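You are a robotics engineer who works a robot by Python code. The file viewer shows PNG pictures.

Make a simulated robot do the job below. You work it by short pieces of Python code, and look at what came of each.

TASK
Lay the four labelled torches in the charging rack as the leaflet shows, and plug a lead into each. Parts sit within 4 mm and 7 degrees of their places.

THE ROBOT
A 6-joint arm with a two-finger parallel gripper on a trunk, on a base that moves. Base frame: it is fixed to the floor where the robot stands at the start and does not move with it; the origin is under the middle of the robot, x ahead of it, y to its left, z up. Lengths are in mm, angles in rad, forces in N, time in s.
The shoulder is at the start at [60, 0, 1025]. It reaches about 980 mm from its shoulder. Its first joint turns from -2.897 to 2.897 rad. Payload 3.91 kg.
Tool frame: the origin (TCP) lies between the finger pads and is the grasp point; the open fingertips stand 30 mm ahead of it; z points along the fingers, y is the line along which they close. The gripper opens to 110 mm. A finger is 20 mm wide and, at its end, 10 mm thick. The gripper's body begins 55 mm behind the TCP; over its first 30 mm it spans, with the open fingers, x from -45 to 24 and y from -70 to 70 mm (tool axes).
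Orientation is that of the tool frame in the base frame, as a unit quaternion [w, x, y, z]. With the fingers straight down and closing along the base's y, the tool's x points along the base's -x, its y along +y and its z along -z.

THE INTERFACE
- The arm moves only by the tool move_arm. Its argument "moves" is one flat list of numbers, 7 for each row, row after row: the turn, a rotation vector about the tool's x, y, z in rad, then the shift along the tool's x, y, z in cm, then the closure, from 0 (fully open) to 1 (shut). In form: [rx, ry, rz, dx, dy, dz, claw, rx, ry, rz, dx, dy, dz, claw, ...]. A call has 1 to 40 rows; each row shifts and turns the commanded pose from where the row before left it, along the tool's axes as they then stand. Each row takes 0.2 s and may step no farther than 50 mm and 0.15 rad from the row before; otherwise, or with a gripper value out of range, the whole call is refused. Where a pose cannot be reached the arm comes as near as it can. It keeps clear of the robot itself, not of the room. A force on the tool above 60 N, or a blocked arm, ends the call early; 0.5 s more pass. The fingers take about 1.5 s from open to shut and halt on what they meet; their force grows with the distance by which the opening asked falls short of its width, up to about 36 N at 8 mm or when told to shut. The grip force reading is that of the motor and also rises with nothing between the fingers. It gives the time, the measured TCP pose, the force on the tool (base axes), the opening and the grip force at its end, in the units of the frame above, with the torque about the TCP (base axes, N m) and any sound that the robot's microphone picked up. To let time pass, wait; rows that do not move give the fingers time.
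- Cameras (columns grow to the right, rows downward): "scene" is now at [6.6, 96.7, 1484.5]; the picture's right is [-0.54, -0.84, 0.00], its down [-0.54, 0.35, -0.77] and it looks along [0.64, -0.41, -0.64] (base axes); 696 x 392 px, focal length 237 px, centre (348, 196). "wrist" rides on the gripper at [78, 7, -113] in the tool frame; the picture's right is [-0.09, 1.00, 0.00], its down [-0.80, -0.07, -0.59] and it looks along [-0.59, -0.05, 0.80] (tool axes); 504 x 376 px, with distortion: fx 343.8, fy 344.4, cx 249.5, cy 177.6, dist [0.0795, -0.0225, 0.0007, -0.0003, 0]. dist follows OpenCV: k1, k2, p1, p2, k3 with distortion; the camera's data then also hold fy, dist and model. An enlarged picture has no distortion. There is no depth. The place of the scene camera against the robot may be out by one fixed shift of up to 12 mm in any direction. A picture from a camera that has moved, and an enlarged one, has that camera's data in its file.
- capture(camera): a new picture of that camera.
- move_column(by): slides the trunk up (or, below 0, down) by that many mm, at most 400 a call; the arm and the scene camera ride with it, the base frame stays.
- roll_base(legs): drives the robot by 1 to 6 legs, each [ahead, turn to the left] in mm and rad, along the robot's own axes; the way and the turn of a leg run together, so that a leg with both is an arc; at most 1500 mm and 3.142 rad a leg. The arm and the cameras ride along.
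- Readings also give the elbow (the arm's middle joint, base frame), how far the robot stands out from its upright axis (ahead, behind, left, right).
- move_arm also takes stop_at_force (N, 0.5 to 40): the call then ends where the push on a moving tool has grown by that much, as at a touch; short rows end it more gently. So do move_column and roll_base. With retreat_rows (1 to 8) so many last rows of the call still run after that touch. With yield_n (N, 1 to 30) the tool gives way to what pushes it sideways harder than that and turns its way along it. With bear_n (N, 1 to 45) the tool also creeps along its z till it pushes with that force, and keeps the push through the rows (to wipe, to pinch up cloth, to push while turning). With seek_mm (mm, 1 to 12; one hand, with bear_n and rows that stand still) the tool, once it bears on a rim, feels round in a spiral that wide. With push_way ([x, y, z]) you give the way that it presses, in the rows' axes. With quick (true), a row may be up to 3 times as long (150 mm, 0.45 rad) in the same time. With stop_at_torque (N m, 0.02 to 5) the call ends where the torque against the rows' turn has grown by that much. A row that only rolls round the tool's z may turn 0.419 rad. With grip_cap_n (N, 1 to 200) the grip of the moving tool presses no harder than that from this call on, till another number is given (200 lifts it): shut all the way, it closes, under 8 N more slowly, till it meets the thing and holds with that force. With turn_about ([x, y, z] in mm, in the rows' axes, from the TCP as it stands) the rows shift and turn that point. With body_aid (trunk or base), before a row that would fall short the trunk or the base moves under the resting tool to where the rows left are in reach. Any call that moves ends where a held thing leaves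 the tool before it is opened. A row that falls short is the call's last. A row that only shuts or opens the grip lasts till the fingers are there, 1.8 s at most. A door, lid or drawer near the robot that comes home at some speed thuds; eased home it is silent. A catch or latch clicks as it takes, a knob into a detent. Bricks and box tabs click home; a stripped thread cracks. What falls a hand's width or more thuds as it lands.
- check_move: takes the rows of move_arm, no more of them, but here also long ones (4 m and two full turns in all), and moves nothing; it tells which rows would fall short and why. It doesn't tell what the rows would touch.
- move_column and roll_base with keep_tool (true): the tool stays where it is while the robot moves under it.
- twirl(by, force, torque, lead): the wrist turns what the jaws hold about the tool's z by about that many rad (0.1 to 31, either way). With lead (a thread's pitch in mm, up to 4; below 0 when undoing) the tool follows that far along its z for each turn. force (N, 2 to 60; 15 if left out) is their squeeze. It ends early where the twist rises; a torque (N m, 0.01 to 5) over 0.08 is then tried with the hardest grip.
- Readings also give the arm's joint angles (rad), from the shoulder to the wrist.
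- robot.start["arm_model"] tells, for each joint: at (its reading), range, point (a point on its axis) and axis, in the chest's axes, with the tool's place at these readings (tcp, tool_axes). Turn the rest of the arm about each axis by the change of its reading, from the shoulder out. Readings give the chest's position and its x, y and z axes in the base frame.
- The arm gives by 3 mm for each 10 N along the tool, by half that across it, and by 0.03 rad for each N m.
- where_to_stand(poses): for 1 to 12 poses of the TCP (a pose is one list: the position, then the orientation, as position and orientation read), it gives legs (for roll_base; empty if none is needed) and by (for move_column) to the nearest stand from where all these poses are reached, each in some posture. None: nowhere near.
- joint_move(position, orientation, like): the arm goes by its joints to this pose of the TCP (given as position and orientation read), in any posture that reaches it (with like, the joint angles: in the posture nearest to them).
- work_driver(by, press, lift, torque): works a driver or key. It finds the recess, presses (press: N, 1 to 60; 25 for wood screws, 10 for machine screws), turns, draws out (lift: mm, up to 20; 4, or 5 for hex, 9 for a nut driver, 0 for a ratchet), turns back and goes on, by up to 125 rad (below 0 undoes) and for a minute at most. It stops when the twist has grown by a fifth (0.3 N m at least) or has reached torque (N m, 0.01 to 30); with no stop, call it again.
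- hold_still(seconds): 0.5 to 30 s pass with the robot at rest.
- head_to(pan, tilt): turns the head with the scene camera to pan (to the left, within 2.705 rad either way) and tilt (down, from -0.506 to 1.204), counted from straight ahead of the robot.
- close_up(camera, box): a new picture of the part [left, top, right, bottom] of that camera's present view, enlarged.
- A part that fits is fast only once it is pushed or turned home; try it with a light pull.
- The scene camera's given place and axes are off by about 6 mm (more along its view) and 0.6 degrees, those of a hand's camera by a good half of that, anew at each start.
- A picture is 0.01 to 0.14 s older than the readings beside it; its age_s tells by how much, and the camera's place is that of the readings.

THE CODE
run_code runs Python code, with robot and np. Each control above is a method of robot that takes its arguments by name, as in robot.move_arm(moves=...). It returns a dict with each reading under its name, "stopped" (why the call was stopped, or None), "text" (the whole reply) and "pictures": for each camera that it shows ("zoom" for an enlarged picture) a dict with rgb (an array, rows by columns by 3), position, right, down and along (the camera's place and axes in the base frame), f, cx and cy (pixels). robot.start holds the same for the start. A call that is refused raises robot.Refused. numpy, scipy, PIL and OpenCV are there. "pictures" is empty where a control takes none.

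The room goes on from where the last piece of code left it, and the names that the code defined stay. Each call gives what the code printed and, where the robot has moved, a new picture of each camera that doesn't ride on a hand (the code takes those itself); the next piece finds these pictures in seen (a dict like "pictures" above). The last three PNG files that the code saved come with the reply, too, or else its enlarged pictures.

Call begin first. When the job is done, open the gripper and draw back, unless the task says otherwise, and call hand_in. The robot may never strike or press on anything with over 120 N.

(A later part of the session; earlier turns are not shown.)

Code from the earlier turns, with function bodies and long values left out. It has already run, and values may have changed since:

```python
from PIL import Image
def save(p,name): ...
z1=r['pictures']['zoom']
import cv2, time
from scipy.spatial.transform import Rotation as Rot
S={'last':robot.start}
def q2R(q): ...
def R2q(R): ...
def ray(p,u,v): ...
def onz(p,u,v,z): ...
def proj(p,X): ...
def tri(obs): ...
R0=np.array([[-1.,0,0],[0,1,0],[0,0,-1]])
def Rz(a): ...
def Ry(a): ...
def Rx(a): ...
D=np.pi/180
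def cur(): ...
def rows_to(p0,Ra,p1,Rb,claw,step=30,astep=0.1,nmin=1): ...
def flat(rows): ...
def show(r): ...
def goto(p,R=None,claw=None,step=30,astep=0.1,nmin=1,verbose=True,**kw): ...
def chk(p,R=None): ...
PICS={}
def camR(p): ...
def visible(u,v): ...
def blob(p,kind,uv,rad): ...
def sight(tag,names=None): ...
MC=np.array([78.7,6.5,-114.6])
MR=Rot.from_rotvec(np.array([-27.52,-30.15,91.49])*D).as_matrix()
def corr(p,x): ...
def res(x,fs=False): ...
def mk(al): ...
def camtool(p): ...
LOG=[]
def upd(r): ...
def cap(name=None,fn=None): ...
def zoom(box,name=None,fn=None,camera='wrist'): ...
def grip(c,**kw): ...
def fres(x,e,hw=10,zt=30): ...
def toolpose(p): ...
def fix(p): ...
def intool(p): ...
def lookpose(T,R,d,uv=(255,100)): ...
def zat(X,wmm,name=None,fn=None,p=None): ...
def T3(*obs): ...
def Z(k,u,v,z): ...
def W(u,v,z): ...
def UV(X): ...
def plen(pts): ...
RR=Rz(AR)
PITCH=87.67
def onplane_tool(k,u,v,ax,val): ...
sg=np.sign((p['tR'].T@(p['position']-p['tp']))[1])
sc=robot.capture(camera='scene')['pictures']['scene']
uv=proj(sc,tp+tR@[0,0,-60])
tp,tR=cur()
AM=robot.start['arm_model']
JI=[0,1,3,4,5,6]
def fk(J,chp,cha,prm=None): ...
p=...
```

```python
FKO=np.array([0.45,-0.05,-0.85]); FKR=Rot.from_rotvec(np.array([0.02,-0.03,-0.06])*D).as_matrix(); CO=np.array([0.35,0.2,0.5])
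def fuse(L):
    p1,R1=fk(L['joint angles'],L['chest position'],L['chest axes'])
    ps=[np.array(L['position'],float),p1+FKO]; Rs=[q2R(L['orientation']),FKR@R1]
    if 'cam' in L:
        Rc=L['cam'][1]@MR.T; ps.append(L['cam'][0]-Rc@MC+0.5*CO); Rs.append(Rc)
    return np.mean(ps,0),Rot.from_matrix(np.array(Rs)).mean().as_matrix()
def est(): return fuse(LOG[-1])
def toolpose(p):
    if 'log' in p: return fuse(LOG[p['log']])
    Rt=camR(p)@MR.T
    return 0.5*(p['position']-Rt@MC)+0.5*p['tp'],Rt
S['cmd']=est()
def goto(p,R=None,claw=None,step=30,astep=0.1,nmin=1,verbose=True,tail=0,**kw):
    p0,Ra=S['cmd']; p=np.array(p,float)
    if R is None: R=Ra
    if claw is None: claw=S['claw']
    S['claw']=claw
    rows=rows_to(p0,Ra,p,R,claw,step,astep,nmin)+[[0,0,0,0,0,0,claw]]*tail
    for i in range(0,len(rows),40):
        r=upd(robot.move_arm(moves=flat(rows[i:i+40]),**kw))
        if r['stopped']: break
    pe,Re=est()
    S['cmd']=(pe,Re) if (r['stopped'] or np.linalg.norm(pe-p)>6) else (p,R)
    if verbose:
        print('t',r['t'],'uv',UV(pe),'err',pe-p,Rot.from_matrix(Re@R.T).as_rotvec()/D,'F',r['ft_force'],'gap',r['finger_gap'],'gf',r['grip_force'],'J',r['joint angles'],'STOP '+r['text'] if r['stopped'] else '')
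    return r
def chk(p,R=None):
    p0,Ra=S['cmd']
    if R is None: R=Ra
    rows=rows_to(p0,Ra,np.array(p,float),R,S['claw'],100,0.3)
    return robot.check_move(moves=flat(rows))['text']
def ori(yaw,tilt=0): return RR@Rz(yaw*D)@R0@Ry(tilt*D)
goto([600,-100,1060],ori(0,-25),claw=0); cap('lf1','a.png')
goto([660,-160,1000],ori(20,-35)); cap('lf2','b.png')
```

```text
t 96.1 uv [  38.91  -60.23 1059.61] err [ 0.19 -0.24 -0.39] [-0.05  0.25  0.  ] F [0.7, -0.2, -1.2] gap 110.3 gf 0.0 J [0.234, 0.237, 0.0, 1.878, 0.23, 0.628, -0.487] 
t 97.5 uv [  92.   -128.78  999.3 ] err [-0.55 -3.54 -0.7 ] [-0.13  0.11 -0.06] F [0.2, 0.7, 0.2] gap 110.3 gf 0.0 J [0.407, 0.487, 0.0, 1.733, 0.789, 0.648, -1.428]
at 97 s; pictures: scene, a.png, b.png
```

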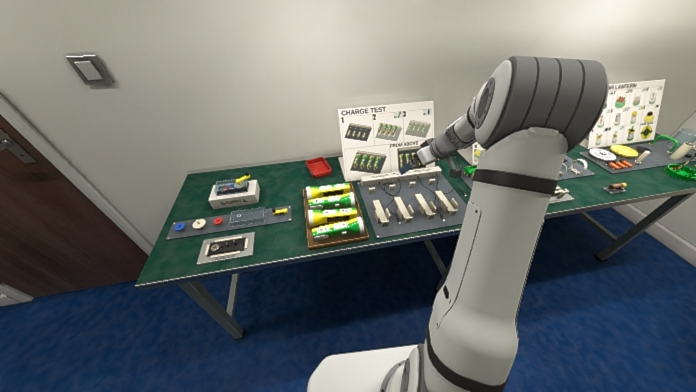

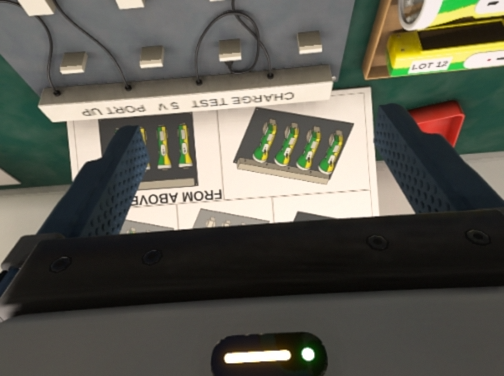

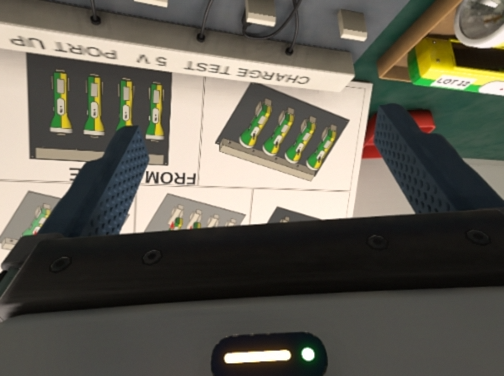

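```python
print(np.array(LOG[-1]['position']),camtool(PICS['lf2'])[0],fk(LOG[-1]['joint angles'],LOG[-1]['chest position'],LOG[-1]['chest axes'])[0])
r=goto(*S['cmd'],nmin=3)
zoom([205,75,355,188],'lfa','a.png'); zoom([20,45,180,165],'lfb','b.png')
print(UV(T3(('lf1',370,190),('lf2',349,191))[0]),UV(T3(('lf1',220,194),('lf2',199,186))[0]),UV(T3(('lf1',371,87),('lf2',373,84))[0]))
```

```text
[ 658.9 -164.   999.6] [ 660.96 -163.83  998.8 ] [ 659.54 -163.03  999.86]
t 98.1 uv [  92.02 -128.76  998.62] err [-0.53 -3.52 -1.38] [-0.15  0.15 -0.21] F [-0.6, -0.2, -0.2] gap 110.3 gf 0.0 J [0.407, 0.487, 0.0, 1.735, 0.789, 0.646, -1.426] 
[348.03  80.84 926.  ] [ 315.32 -120.84  934.25] [276.81  89.74 808.69]
at 98 s; pictures: scene, a.png, b.png
```

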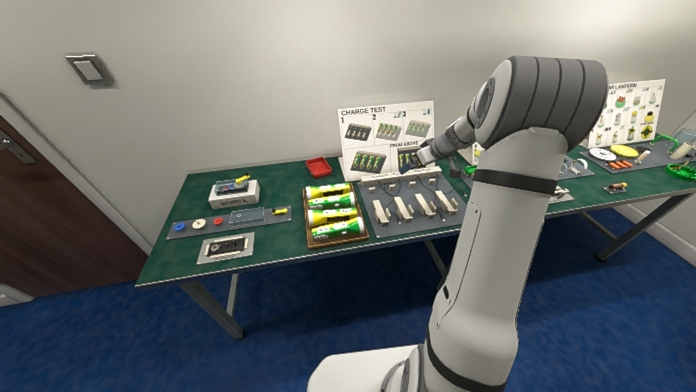

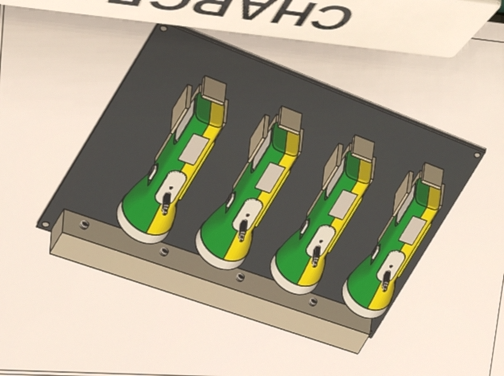

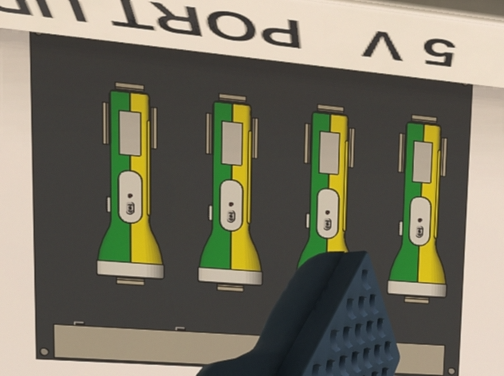

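```python
goto([600,-100,1060],ori(0,-25))
goto([660,-160,1000],ori(20,-35))
goto([600,-100,1060],ori(0,-25),nmin=12)
goto([660,-160,1000],ori(20,-35),nmin=12)
goto([600,-100,1060],ori(20,-35))
goto([600,-100,1060],ori(0,0))
goto([600,-200,1060]);goto([600,-100,1060]);goto([600,-102,1060]);goto([600,-104,1060]);goto([600,-100,1060])
```

```text
t 99.6 uv [  38.19  -60.61 1058.94] err [-0.49 -0.68 -1.06] [-0.06  0.29 -0.24] F [-0.4, 0.1, 0.5] gap 110.3 gf 0.0 J [0.234, 0.237, 0.0, 1.878, 0.229, 0.627, -0.482] 
t 100.9 uv [  91.98 -126.09  997.96] err [-0.82 -0.87 -2.04] [-0.16 -0.08  0.06] F [-1.1, 0.8, 1.0] gap 110.3 gf 0.1 J [0.405, 0.485, 0.0, 1.74, 0.796, 0.642, -1.435] 
t 103.7 uv [  38.8   -60.78 1058.61] err [ 0.14 -0.8  -1.39] [-0.18  0.27 -0.27] F [0.0, -0.5, 0.0] gap 110.3 gf 0.1 J [0.232, 0.237, 0.0, 1.88, 0.225, 0.623, -0.478] 
t 106.4 uv [  91.96 -125.89  999.53] err [-0.86 -0.67 -0.47] [-0.05  0.08 -0.16] F [-0.2, 0.1, 0.6] gap 110.3 gf 0.0 J [0.403, 0.483, 0.0, 1.74, 0.792, 0.644, -1.426] 
t 107.7 uv [  37.91  -60.87 1059.53] err [-0.74 -0.97 -0.47] [-0.02  0.04 -0.22] F [0.3, -0.2, -0.2] gap 110.3 gf 0.1 J [0.335, 0.237, 0.0, 1.932, 0.73, 0.642, -1.297] 
t 109.7 uv [  38.48  -60.9  1059.59] err [-0.17 -0.94 -0.41] [-0.22  0.32 -0.19] F [0.0, -1.3, 0.8] gap 110.3 gf 0.2 J [0.183, 0.414, 0.0, 1.564, -0.005, 1.169, -0.272] 
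t 111.0 uv [  29.12 -160.27 1059.46] err [-0.22 -0.75 -0.54] [-0.16  0.22 -0.05] F [0.3, 0.2, 0.0] gap 110.3 gf 0.0 J [0.356, 0.478, 0.0, 1.461, -0.003, 1.206, -0.449] 
t 112.2 uv [  37.28  -61.05 1059.33] err [-1.35 -1.21 -0.67] [-0.27  0.34 -0.11] F [-0.1, 0.5, 0.5] gap 110.3 gf 0.0 J [0.183, 0.412, 0.0, 1.567, -0.007, 1.168, -0.272] 
t 112.6 uv [  39.18  -63.29 1059.08] err [ 0.75 -1.26 -0.92] [-0.16  0.31 -0.11] F [-0.1, -0.4, 0.4] gap 110.3 gf 0.1 J [0.188, 0.415, 0.0, 1.562, -0.005, 1.169, -0.278] 
t 113.2 uv [  38.06  -65.1  1058.72] err [-0.2  -1.17 -1.28] [-0.17  0.28 -0.08] F [0.6, 0.3, -0.4] gap 110.3 gf 0.1 J [0.19, 0.415, 0.0, 1.562, -0.005, 1.168, -0.281] 
t 113.9 uv [  38.56  -61.16 1059.13] err [-0.06 -1.2  -0.87] [-0.16  0.3  -0.14] F [-0.4, -0.4, -0.1] gap 110.3 gf 0.0 J [0.183, 0.412, 0.0, 1.566, -0.005, 1.168, -0.272]
at 114 s; pictures: scene
```

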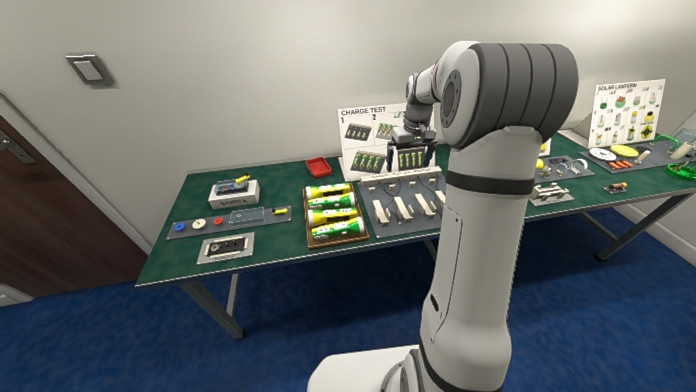

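```python
p,R=S['cmd']; S['cmd']=(p+np.array([-0.35,-0.95,-0.85]),Rot.from_rotvec(np.array([-0.16,0.27,-0.15])*D).as_matrix()@R)
goto(W(90,-131,900),ori(0),claw=0.85)
goto(W(90,-131,843),tail=2)
r=goto(W(90,-131,830),step=0.6,stop_at_force=2.5)
r=upd(robot.hold_still(seconds=1)); print(r['text']); cap(); print(UV(est()[0]))
```

```text
t 115.7 uv [  89.68 -130.34  900.62] err [-0.38  0.63  0.62] [-0.09  0.03 -0.07] F [-0.8, -0.2, 0.1] gap 16.2 gf 0.1 J [0.269, 0.745, 0.0, 1.456, -0.002, 0.942, -0.361] 
t 116.8 uv [  90.43 -131.89  844.16] err [ 0.51 -0.85  1.16] [-0.09  0.07 -0.11] F [0.1, 0.1, -0.3] gap 16.2 gf 0.0 J [0.271, 0.826, 0.0, 1.475, -0.003, 0.843, -0.361] 
t 120.2 uv [  90.24 -130.25  835.98] err [0.17 0.77 5.98] [-0.09  0.06 -0.08] F [-0.6, -0.1, 0.3] gap 16.2 gf 0.3 J [0.269, 0.84, 0.0, 1.477, -0.003, 0.827, -0.36] STOP t: 120.2
position: [658.0, -165.0, 836.8]
orientation: [0.0, -0.046, 0.999, -0.001]
ft_force: [-0.6, -0.1, 0.3]
ft_torque: [0.04, 0.03, 0.01]
finger_gap: 16.2
grip_force: 0.3
joint angles: [0.269, 0.84, 0.0, 1.477, -0.003, 0.827, -0.36]
elbow: [368.1, -86.1, 1264.2]
joints allow a turn about the tool's z of: [3.316, -2.618]
trunk travel left (down, up): [-450.0, 160.0]
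robot x, y, heading: [1.1, 3.1, -0.001]
stands out: [713.0, 260.0, 263.0, 263.0]
chest position: [-0.2, -0.1, 1025.5]
chest axes: [[1.0, 0.0001, -0.0001], [-0.0001, 1.0, 0.0], [0.0001, 0.0, 1.0]]
head pan, tilt: [-0.099, 0.75]
stopped in row 14: the force on the tool changed by as much as was asked; the commanded pose now lies on the row's line, as far along as the tool got
t: 121.2
position: [658.0, -165.0, 836.8]
orientation: [0.0, -0.046, 0.999, -0.001]
ft_force: [0.1, -0.4, 0.2]
mean force: [-0.47, -0.17, 0.77]
ft_torque: [0.05, 0.03, 0.0]
finger_gap: 16.2
grip_force: 0.0
joint angles: [0.269, 0.84, 0.0, 1.477, -0.003, 0.827, -0.36]
elbow: [368.1, -86.1, 1264.2]
trunk travel left (down, up): [-450.0, 160.0]
robot x, y, heading: [1.1, 3.1, -0.001]
stands out: [713.0, 260.0, 263.0, 263.0]
chest position: [-0.2, -0.1, 1025.5]
chest axes: [[1.0, 0.0001, -0.0001], [-0.0001, 1.0, 0.0], [0.0001, 0.0, 1.0]]
head pan, tilt: [-0.099, 0.75]
[  90.17 -130.42  835.98]
at 121 s; pictures: scene
```

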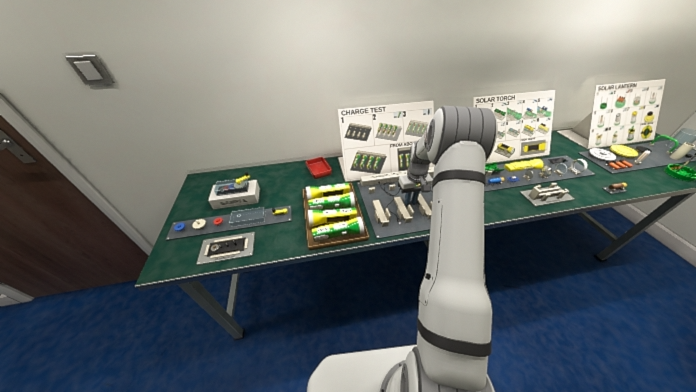

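```python
goto(W(90,-131,940))
goto(W(120,-100,940),ori(-90))
goto(W(150,-92,940),ori(-179.9))
goto(W(200.5,-92.2,900),ori(-180),claw=0.8)
p=cap('p2h','a.png')
zat(W(200,-92,810),90,'p2ha','b.png',p)
```

```text
t 122.4 uv [  90.74 -132.53  941.05] err [ 0.88 -1.46  1.05] [-0.02 -0.05 -0.01] F [-0.1, -0.3, 0.3] gap 16.2 gf 0.0 J [0.272, 0.698, 0.0, 1.421, -0.003, 1.023, -0.363] 
t 126.2 uv [121.06 -99.74 941.15] err [1.03 0.35 1.15] [ 0.05 -0.37 -0.13] F [0.0, 0.6, -1.1] gap 16.2 gf 0.1 J [0.209, 0.737, 0.0, 1.349, 0.003, 1.049, 1.269] 
t 129.9 uv [150.1  -91.02 940.8 ] err [0.   0.98 0.8 ] [ 0.1  -0.17  0.16] F [-0.3, 0.0, -0.1] gap 16.2 gf 0.1 J [0.183, 0.806, 0.0, 1.218, 0.002, 1.114, 2.859] 
t 131.0 uv [199.59 -91.6  902.2 ] err [-0.96  0.52  2.2 ] [ 0.11 -0.07  0.32] F [-0.4, -0.3, 0.1] gap 22.5 gf 0.1 J [0.164, 0.993, 0.0, 0.965, 0.002, 1.182, 2.878]
at 131 s; pictures: scene, a.png, b.png
```

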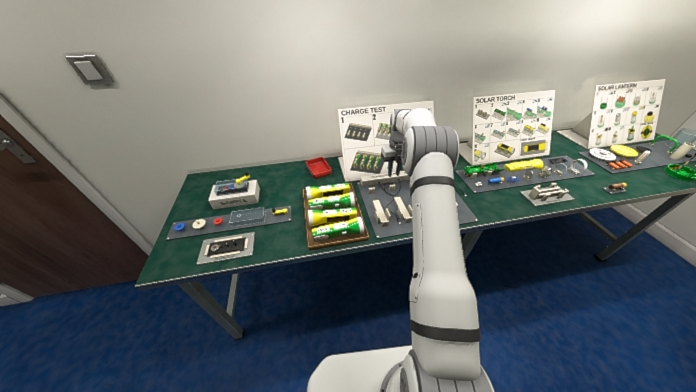

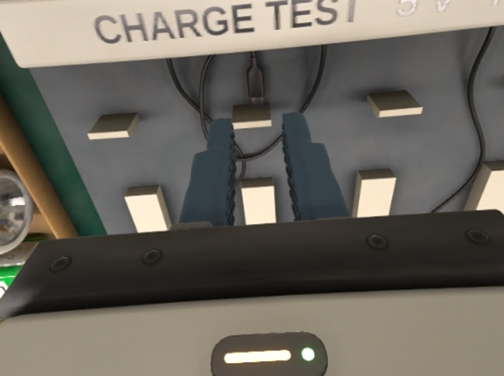

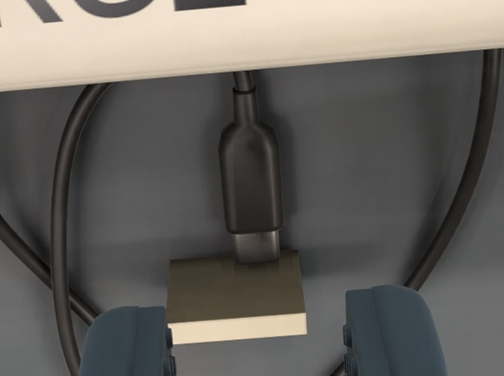

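```python
print([UV(Z('p2ha',u,v,z)) for u,v,z in [(229,232,812),(281,229,812),(247,122,810.5),(245,90,810.5),(235,264,810.5),(280,262,810.5)]])
print(UV(T3(('p2ha',255,231),('k3b',200,177))[0]),UV(T3(('p2ha',245,90),('k3b',230,344))[0]))
goto(W(201,-92.4,870),step=10)
goto(W(201,-92.4,845),step=5,stop_at_force=4,tail=2)
p=cap('p2i','a.png')
zat(W(200,-92,810),70,'p2ia','b.png',p)
```

```text
[array([192.85, -87.39, 812.  ]), array([192.63, -96.72, 812.  ]), array([211.83, -92.06, 810.5 ]), array([217.26, -92.12, 810.5 ]), array([185.9 , -87.93, 810.5 ]), array([185.59, -96.2 , 810.5 ])]
[192.49 -91.59 811.52] [217.45 -91.76 810.99]
t 132.3 uv [200.89 -92.6  870.46] err [-0.09 -0.21  0.46] [ 0.11 -0.12  0.31] F [0.2, 0.4, -0.2] gap 22.5 gf 0.0 J [0.166, 1.03, 0.0, 0.979, 0.002, 1.131, 2.876] 
t 133.8 uv [201.5  -91.78 844.07] err [ 0.44  0.66 -0.93] [ 0.11 -0.12  0.31] F [0.4, -0.8, 0.2] gap 22.5 gf 0.0 J [0.164, 1.063, 0.0, 0.986, 0.002, 1.091, 2.878]
at 134 s; pictures: scene, a.png, b.png
```

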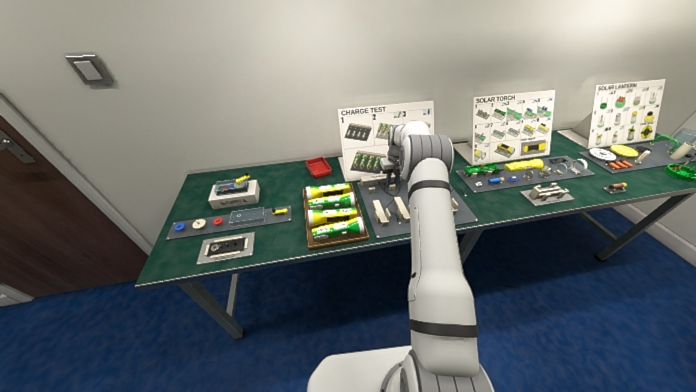

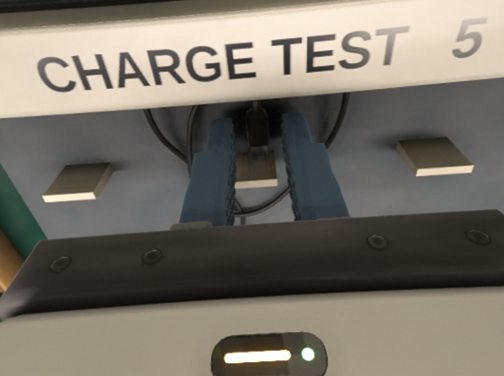

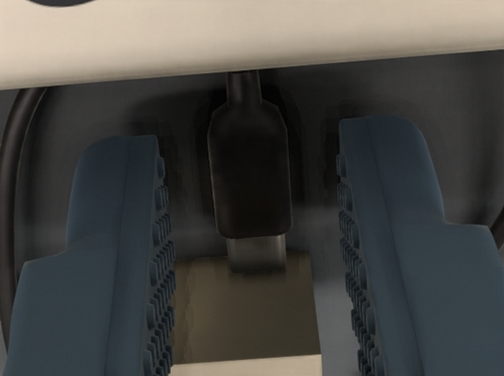

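```python
goto(W(201,-92.4,837),step=1.5,stop_at_force=3,tail=1)
grip(1.0,grip_cap_n=15)
goto(W(201,-92.4,850),step=4,stop_at_force=4)
zat(est()[0]+[0,0,-27],70,'g1','a.png')
goto(W(199,-92.4,878),step=5,stop_at_force=4)
p=cap('g2','b.png')
```

```text
t 135.4 uv [201.42 -91.9  838.64] err [0.37 0.54 1.64] [ 0.1  -0.12  0.31] F [-0.1, -0.9, -0.1] gap 22.5 gf 0.0 J [0.164, 1.07, 0.0, 0.988, 0.002, 1.08, 2.878] 
t 137.4 pos [765.0, -116.9, 838.7] q [0.0, 0.999, 0.05, 0.0] F [-1.0, -0.6, -0.4] T [-0.01, 0.04, 0.02] gap 9.9 gf 19.2 stop None
t 138.6 uv [201.25 -91.87 851.43] err [0.2  0.55 1.43] [ 0.05 -0.15  0.31] F [0.0, 0.4, -0.1] gap 9.9 gf 19.5 J [0.164, 1.054, 0.0, 0.984, 0.002, 1.101, 2.878] 
t 139.8 uv [200.79 -92.56 859.02] err [  1.8    0.01 -18.98] [ 0.06 -0.04  0.31] F [-0.1, 1.5, -0.3] gap 9.9 gf 19.5 J [0.166, 1.045, 0.0, 0.981, 0.002, 1.115, 2.876] STOP t: 139.8
position: [764.2, -116.9, 859.1]
orientation: [0.0, 0.999, 0.05, 0.0]
ft_force: [-0.1, 1.5, -0.3]
ft_torque: [0.0, 0.01, 0.03]
finger_gap: 9.9
grip_force: 19.5
joint angles: [0.166, 1.045, 0.0, 0.981, 0.002, 1.115, 2.876]
elbow: [418.6, -62.3, 1193.5]
joints allow a turn about the tool's z of: [0.0, -5.76]
trunk travel left (down, up): [-450.0, 160.0]
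robot x, y, heading: [1.1, 3.1, -0.001]
stands out: [867.0, 260.0, 263.0, 263.0]
chest position: [-0.0, -0.1, 1025.5]
chest axes: [[1.0, 0.0001, -0.0003], [-0.0001, 1.0, 0.0], [0.0003, 0.0, 1.0]]
head pan, tilt: [-0.099, 0.75]
stopped in row 4: the force on the tool changed by as much as was asked; the commanded pose now lies on the row's line, as far along as the tool got
at 140 s; pictures: scene, a.png, b.png
```

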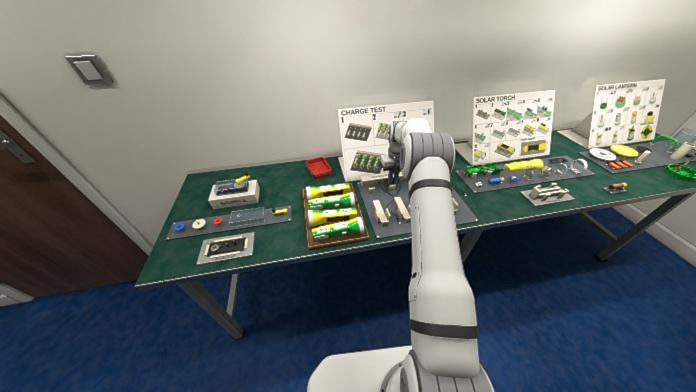

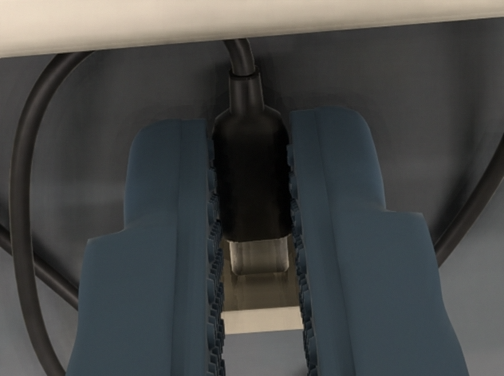

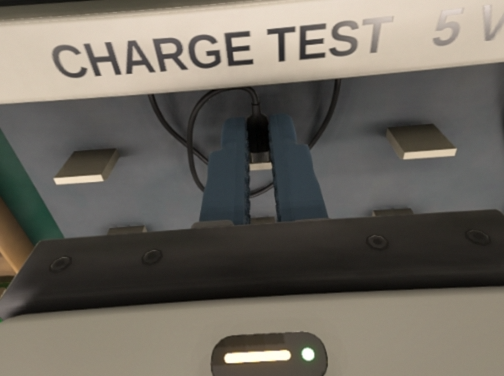

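```python
goto(W(202.3,-92.4,860),step=1)
goto(W(202.3,-92.4,885),step=5,stop_at_force=4)
p=cap('g2','a.png')
goto(W(165,-95,915),step=5,stop_at_force=4)
p=cap('g3','b.png')
def scz(X,wmm,name=None,fn=None):
    sc=robot.capture(camera='scene')['pictures']['scene']; u,v=proj(sc,X); dist=(np.array(X)-sc['position'])@sc['along']
    wd=max(wmm*sc['f']/dist,60); h=wd*392/696
    return zoom([u-wd/2,v-h/2,u+wd/2,v+h/2],name,fn,camera='scene')
scz(W(160,-100,840),380,None,'c.png')
```

```text
t 140.7 uv [201.47 -92.08 859.37] err [-0.86  0.25 -0.63] [0.01 0.08 0.  ] F [0.4, -0.4, -0.4] gap 9.8 gf 19.9 J [0.164, 1.047, 0.0, 0.976, 0.002, 1.121, 2.878] 
t 142.3 uv [201.3  -91.7  884.54] err [-1.06  0.61 -0.46] [-0.   -0.09  0.  ] F [-0.5, 0.4, 0.4] gap 9.8 gf 19.6 J [0.164, 1.016, 0.0, 0.965, 0.002, 1.159, 2.878] 
t 144.8 uv [164.4  -94.35 915.41] err [-0.66  0.59  0.41] [-0.01 -0.09 -0.03] F [-1.3, -0.1, 0.3] gap 9.8 gf 19.7 J [0.182, 0.874, 0.0, 1.161, 0.002, 1.105, 2.861]
at 145 s; pictures: scene, a.png, b.png, c.png
```

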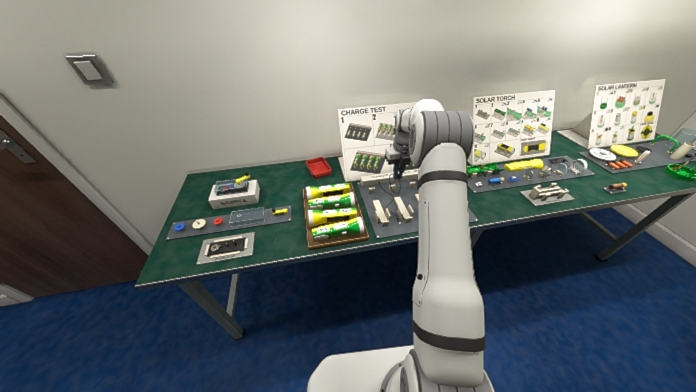

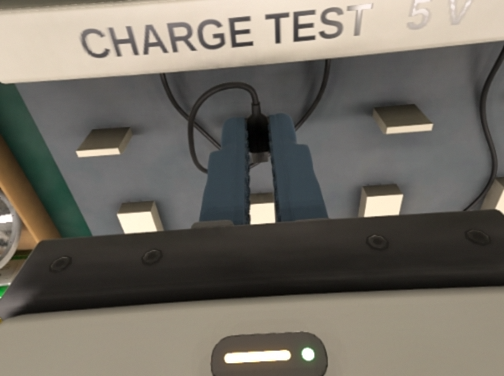

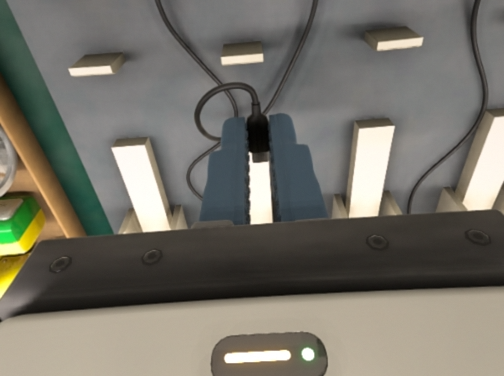

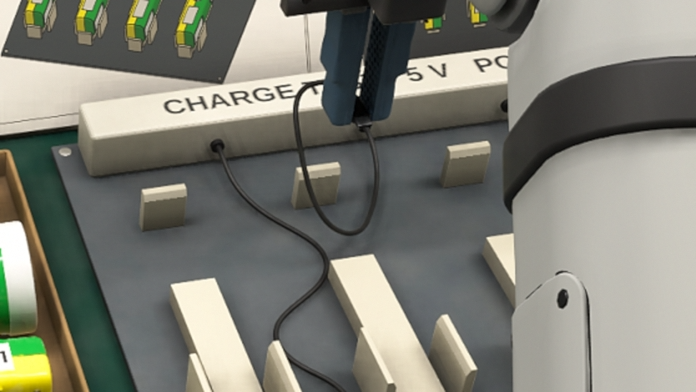

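```python
goto(W(150,-110,930),ori(-90),stop_at_force=5)
scz(W(160,-100,860),380,None,'a.png')
goto(W(135,-125,935),ori(0),stop_at_force=5)
scz(W(160,-100,860),380,None,'b.png')
goto(W(120,-131,935),ori(90),stop_at_force=5)
scz(W(160,-100,860),380,None,'c.png')
```

```text
t 148.4 uv [ 149.93 -109.53  930.61] err [-0.11  0.46  0.61] [ 0.17 -0.02 -0.3 ] F [-0.2, 0.8, 0.0] gap 9.9 gf 19.4 J [0.209, 0.833, 0.0, 1.197, 0.003, 1.112, 1.271] 
t 152.1 uv [ 134.4  -124.96  934.11] err [-0.6  -0.02 -0.89] [ 0.49 -0.08 -0.35] F [0.9, 0.5, 0.6] gap 9.9 gf 19.4 J [0.241, 0.803, 0.0, 1.244, 0.01, 1.096, -0.333] 
t 155.8 uv [ 119.73 -130.19  934.01] err [-0.35  0.78 -0.99] [ 0.29 -0.03 -0.21] F [0.2, 0.2, 0.4] gap 9.9 gf 19.4 J [0.255, 0.77, 0.0, 1.307, 0.005, 1.065, -1.918]
at 156 s; pictures: scene, a.png, b.png, c.png
```

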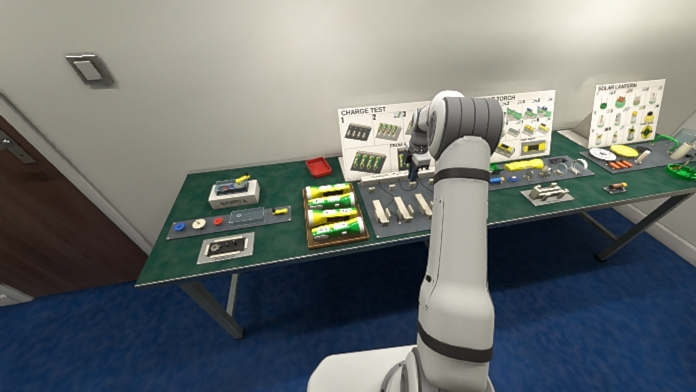

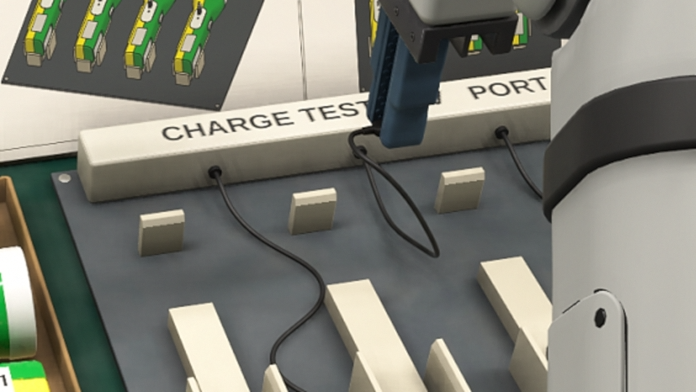

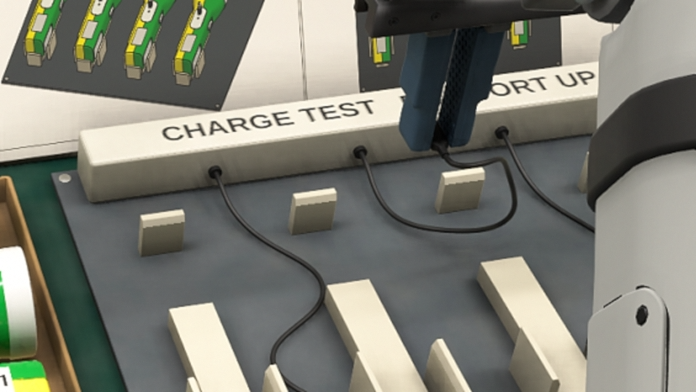

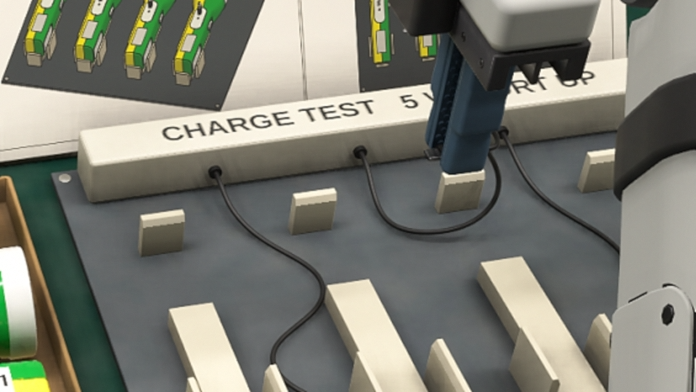

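```python
goto(W(70,-131,910),ori(144),stop_at_force=5)
goto(W(15,-130,880),stop_at_force=4,step=5)
p=cap('g4','a.png')
scz(W(100,-120,830),420,None,'b.png')
```

```text
t 158.5 uv [  70.47 -130.67  907.82] err [ 0.43  0.37 -2.18] [ 0.3  -0.03 -0.24] F [0.0, -0.9, 0.7] gap 9.9 gf 19.9 J [0.283, 0.695, 0.0, 1.529, 0.005, 0.92, -2.889] 
t 161.7 uv [  15.5  -128.11  877.68] err [ 0.32  1.92 -2.32] [0.3  0.03 0.07] F [0.4, -1.1, -0.2] gap 9.9 gf 19.6 J [0.316, 0.634, 0.0, 1.747, 0.005, 0.763, -2.929]
at 162 s; pictures: scene, a.png, b.png
```

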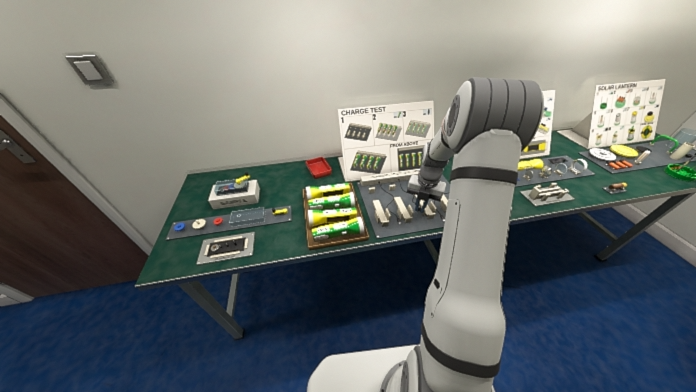

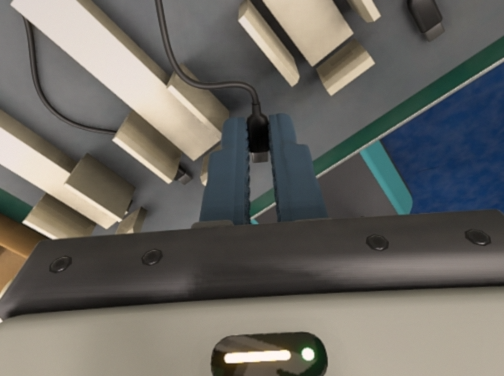

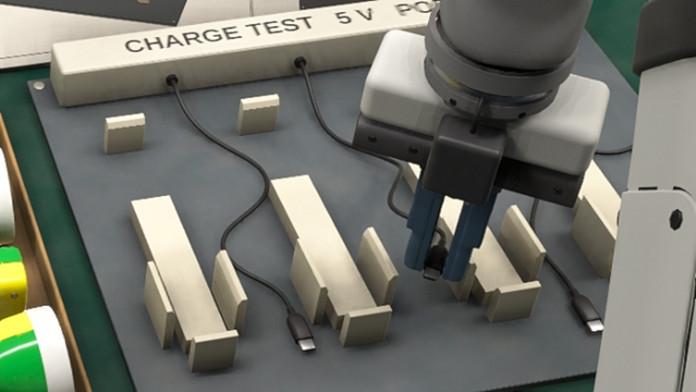

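```python
goto(W(-12,-128,868),stop_at_force=3,step=4)
goto(W(-14,-128,845),stop_at_force=3,step=4)
goto(W(-14,-128,837),stop_at_force=2.5,step=1,tail=1)
p=cap('g5','a.png')
grip(0.85)
p=cap('g6','b.png')
```

```text
t 163.8 uv [ -11.25 -127.93  867.27] err [ 0.74  0.14 -0.73] [ 0.28 -0.02  0.07] F [0.0, 0.3, -0.1] gap 9.9 gf 19.7 J [0.335, 0.606, 0.0, 1.84, 0.005, 0.696, -2.948] 
t 165.5 uv [ -14.18 -126.05  843.79] err [-0.36  1.92 -1.21] [0.28 0.01 0.12] F [0.0, -0.9, 0.8] gap 9.9 gf 19.2 J [0.335, 0.642, 0.0, 1.857, 0.005, 0.644, -2.95] 
t 167.7 uv [ -14.08 -126.15  837.06] err [-0.25  1.83  0.06] [0.28 0.   0.06] F [-0.1, 0.6, 1.7] gap 9.9 gf 19.4 J [0.335, 0.656, 0.0, 1.855, 0.005, 0.632, -2.948] STOP t: 167.7
position: [553.5, -170.3, 837.0]
orientation: [-0.003, 0.965, -0.264, -0.001]
ft_force: [-0.1, 0.6, 1.7]
ft_torque: [0.03, 0.03, 0.0]
finger_gap: 9.9
grip_force: 19.4
joint angles: [0.335, 0.656, 0.0, 1.855, 0.005, 0.632, -2.948]
elbow: [319.1, -91.5, 1315.3]
joints allow a turn about the tool's z of: [5.934, 0.0]
trunk travel left (down, up): [-450.0, 160.0]
robot x, y, heading: [1.1, 3.1, -0.001]
stands out: [643.0, 260.0, 263.0, 263.0]
chest position: [-0.2, -0.1, 1025.5]
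chest axes: [[1.0, 0.0001, -0.0001], [-0.0001, 1.0, 0.0], [0.0001, 0.0, 1.0]]
head pan, tilt: [-0.099, 0.75]
stopped in row 9: the force on the tool changed by as much as was asked; the commanded pose now lies on the row's line, as far along as the tool got
t 168.7 pos [553.6, -170.3, 836.7] q [-0.003, 0.965, -0.264, -0.001] F [-0.3, 0.5, -0.1] T [0.02, 0.01, 0.0] gap 16.8 gf 0.0 stop None
at 169 s; pictures: scene, a.png, b.png
```

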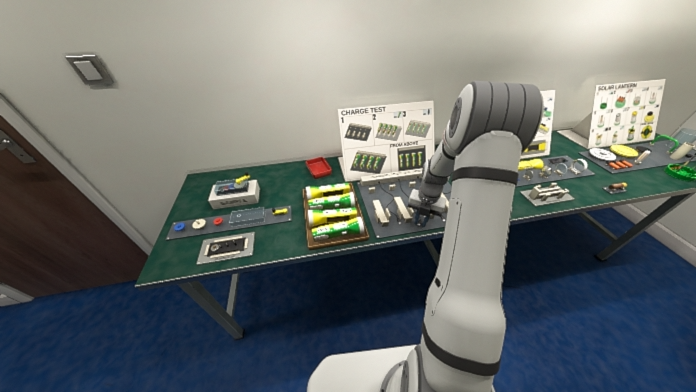

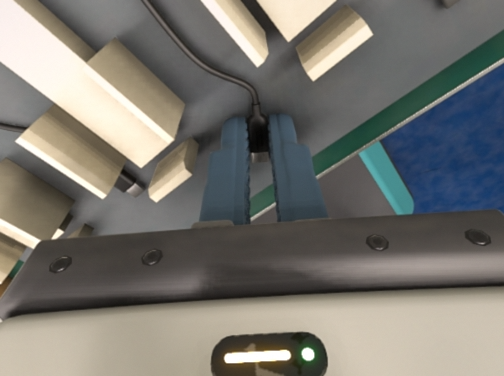

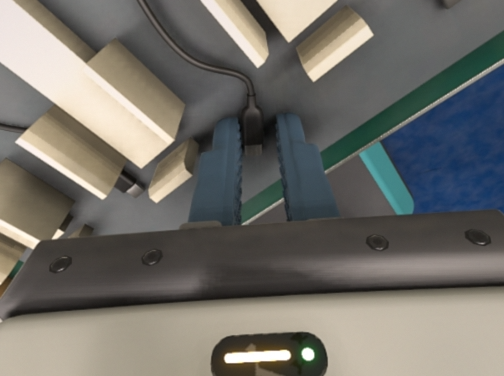

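```python
grip(0.78)
p=cap('g7','a.png')
goto(W(-14,-128,900),step=8)
goto(W(-10,-128,940),ori(90))
R=ori(0,15)
goto(lookpose(W(60,-131,810),R,300),R,claw=0)
p=cap('g8','b.png')
scz(W(100,-120,830),420,None,'c.png')
```

```text
t 170.0 pos [553.4, -171.4, 837.2] q [-0.002, 0.965, -0.264, -0.001] F [0.8, -0.1, -0.1] T [0.0, -0.01, 0.01] gap 24.1 gf 0.1 stop None
t 172.0 uv [ -13.7  -127.72  900.79] err [0.27 0.3  0.79] [-0.04 -0.05 -0.  ] F [-0.1, -0.8, -0.4] gap 24.1 gf 0.0 J [0.337, 0.546, 0.0, 1.831, 0.003, 0.764, -2.948] 
t 174.5 uv [  -9.76 -127.    940.13] err [0.14 1.02 0.13] [0.16 0.   0.13] F [-0.6, 0.5, 0.5] gap 24.1 gf 0.0 J [0.333, 0.492, 0.0, 1.794, 0.003, 0.857, -2.002] 
t 178.0 uv [  64.   -128.44  972.05] err [0.54 0.48 0.18] [-0.21  0.26 -0.09] F [0.2, -0.1, -0.2] gap 109.7 gf 0.2 J [0.251, 0.733, 0.0, 1.288, -0.093, 1.372, -0.312]
at 178 s; pictures: scene, a.png, b.png, c.png
```

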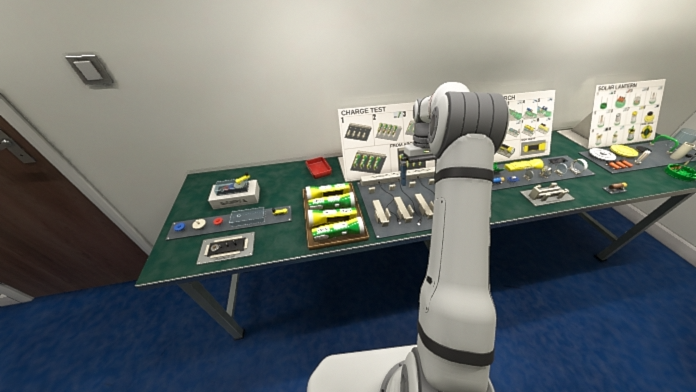

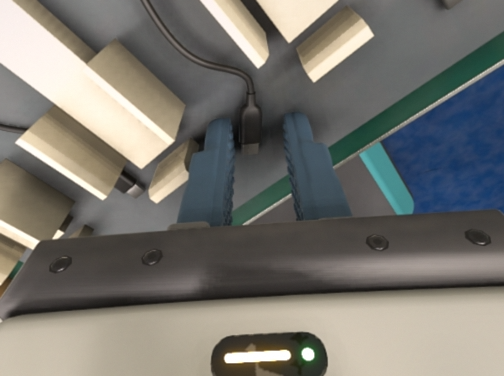

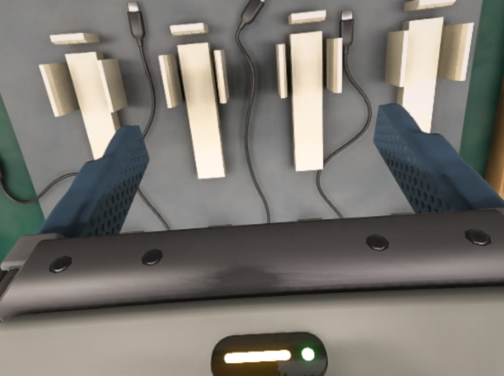

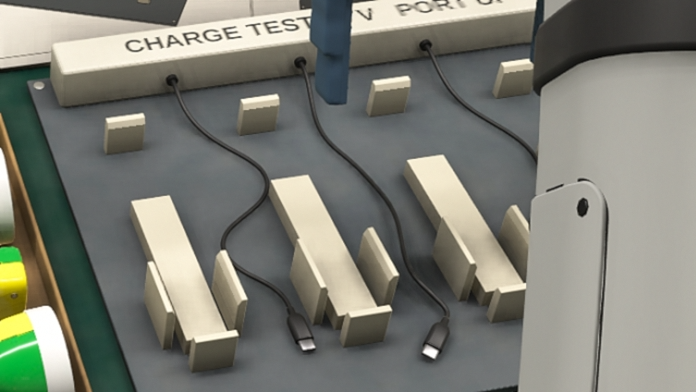

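```python
R=ori(0,22)
goto(lookpose(W(-5,-128,809),R,200),R)
zat(W(-5,-128,809),55,'q2','a.png')
goto(lookpose(W(15,-55,809),R,200),R)
zat(W(15,-55,809),55,'q1','b.png')
goto(lookpose(W(-5,-219,809),R,200),R)
zat(W(-5,-219,809),55,'q3','c.png')
```

```text
t 179.3 uv [  20.26 -128.34  871.67] err [-0.98 -1.15  2.36] [ 0.06  0.15 -0.07] F [-0.3, 0.1, -0.2] gap 109.7 gf 0.2 J [0.262, 0.82, 0.0, 1.447, -0.136, 1.243, -0.286] 
t 180.3 uv [ 42.64 -54.64 868.91] err [ 1.33 -0.23 -0.4 ] [-0.2   0.18 -0.05] F [0.7, -0.6, -0.9] gap 109.7 gf 0.0 J [0.138, 0.824, 0.0, 1.449, -0.096, 1.248, -0.183] 
t 181.7 uv [ 39.67 -76.27 865.26] err [  5.   143.11  -4.05] [ 3.04  0.5  -0.7 ] F [0.6, 6.4, -0.6] gap 109.7 gf 0.4 J [0.192, 0.841, 0.0, 1.424, -0.056, 1.265, -0.257] STOP t: 181.7
position: [603.1, -115.7, 866.0]
orientation: [-0.194, -0.045, 0.98, 0.018]
ft_force: [0.6, 6.4, -0.6]
ft_torque: [0.13, -0.01, -0.08]
finger_gap: 109.7
grip_force: 0.4
joint angles: [0.192, 0.841, 0.0, 1.424, -0.056, 1.265, -0.257]
elbow: [379.0, -61.8, 1262.3]
joints allow a turn about the tool's z of: [3.142, -2.618]
trunk travel left (down, up): [-450.0, 160.0]
robot x, y, heading: [1.1, 3.1, -0.001]
stands out: [737.0, 260.0, 263.0, 263.0]
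chest position: [-0.7, 0.1, 1023.9]
chest axes: [[1.0, 0.0001, -0.0002], [-0.0001, 1.0, -0.0006], [0.0002, 0.0006, 1.0]]
head pan, tilt: [-0.099, 0.75]
stops so far: 1, the hardest at 74 N
stopped in row 4: the force on the tool passed its limit at 74 N (the readings are from after the stop); the commanded pose is now the measured one
at 182 s; hardest force stop 74 N; pictures: scene, a.png, b.png, c.png
```

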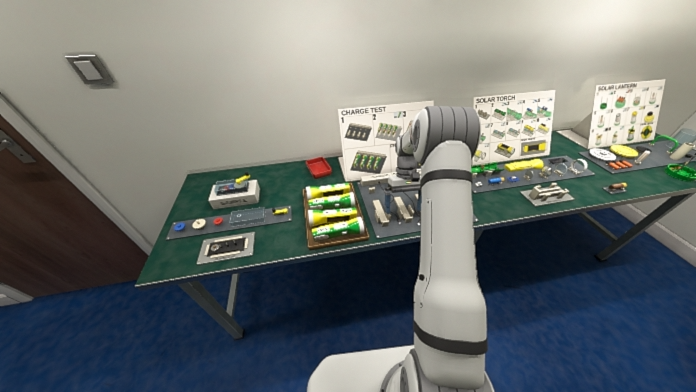

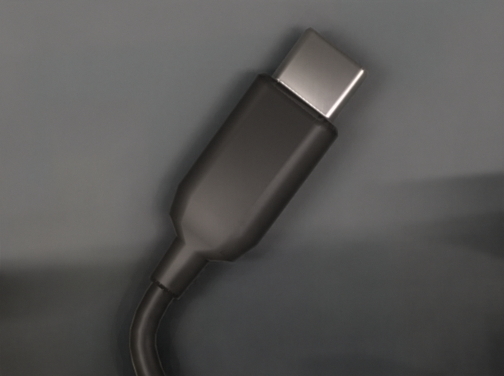

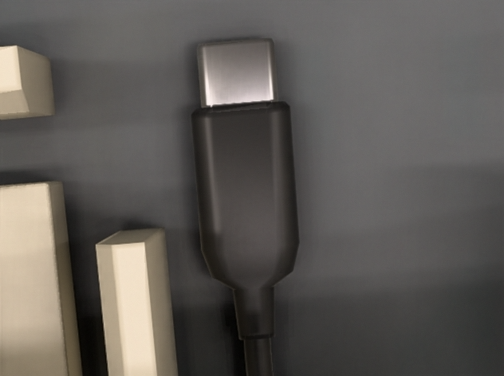

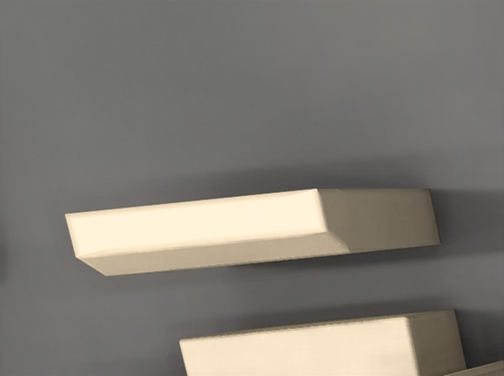

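```python
p,R=S['cmd']
goto(p+[0,1,50],R,step=8)
R=R0@Ry(22*D); T=[590,-100,815]
goto(lookpose(T,R,260),R); p=cap('k6','a.png')
def draw(k,segs,fn,col=(255,0,0),up=1,pts=None,q=None):
    p=PICS[k] if isinstance(k,str) else k
    if q is None: q=fix(p)
    im=np.ascontiguousarray(p['rgb']).astype(np.uint8).copy()
    if up!=1: im=cv2.resize(im,None,fx=up,fy=up,interpolation=cv2.INTER_CUBIC)
    for s in segs:
        uv=(np.atleast_2d(proj(q,np.array(s)))+0.5)*up-0.5
        if np.abs(uv).max()>1e4: continue
        cv2.polylines(im,[np.round(uv*16).astype(np.int32)],False,col,1,cv2.LINE_AA,4)
    if pts is not None:
        for x in pts:
            uv=(proj(q,x)+0.5)*up-0.5; cv2.drawMarker(im,tuple(int(round(a)) for a in uv),(0,255,255),cv2.MARKER_CROSS,8,1)
    Image.fromarray(im).save(fn)
def rect(u0,u1,v0,v1,z): return [W(u0,v0,z),W(u1,v0,z),W(u1,v1,z),W(u0,v1,z),W(u0,v0,z)]
segs=[]
for i in range(4):
    v=-PITCH*i
    segs+=[rect(0,3,v-12,v+12,831.7),rect(18.5,56.5,v+20,v+23,837.5),rect(18.5,56.5,v-20,v-23,837.5),rect(13,125.5,v-12,v+12,817.7),rect(182,185.3,v-12,v+12,831.7)]
draw('k6',segs,'a.png',up=2)
zat(W(35,-110,825),170,'k6a',None,p); draw('k6a',segs,'b.png',up=2)
```

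```text
t 183.6 uv [ 40.09 -74.71 916.67] err [0.28 0.59 1.41] [-0.49 -0.19  0.25] F [0.2, 0.2, -0.2] gap 109.7 gf 0.1 J [0.185, 0.768, 0.0, 1.407, -0.063, 1.351, -0.253] 
t 184.4 uv [ 52.02 -57.76 935.71] err [-1.39  1.87  0.44] [-0.39 -0.09  0.07] F [-0.6, 0.6, 0.4] gap 109.7 gf 0.0 J [0.15, 0.757, 0.0, 1.37, -0.065, 1.393, -0.127]
at 184 s; pictures: scene, a.png, b.png
```

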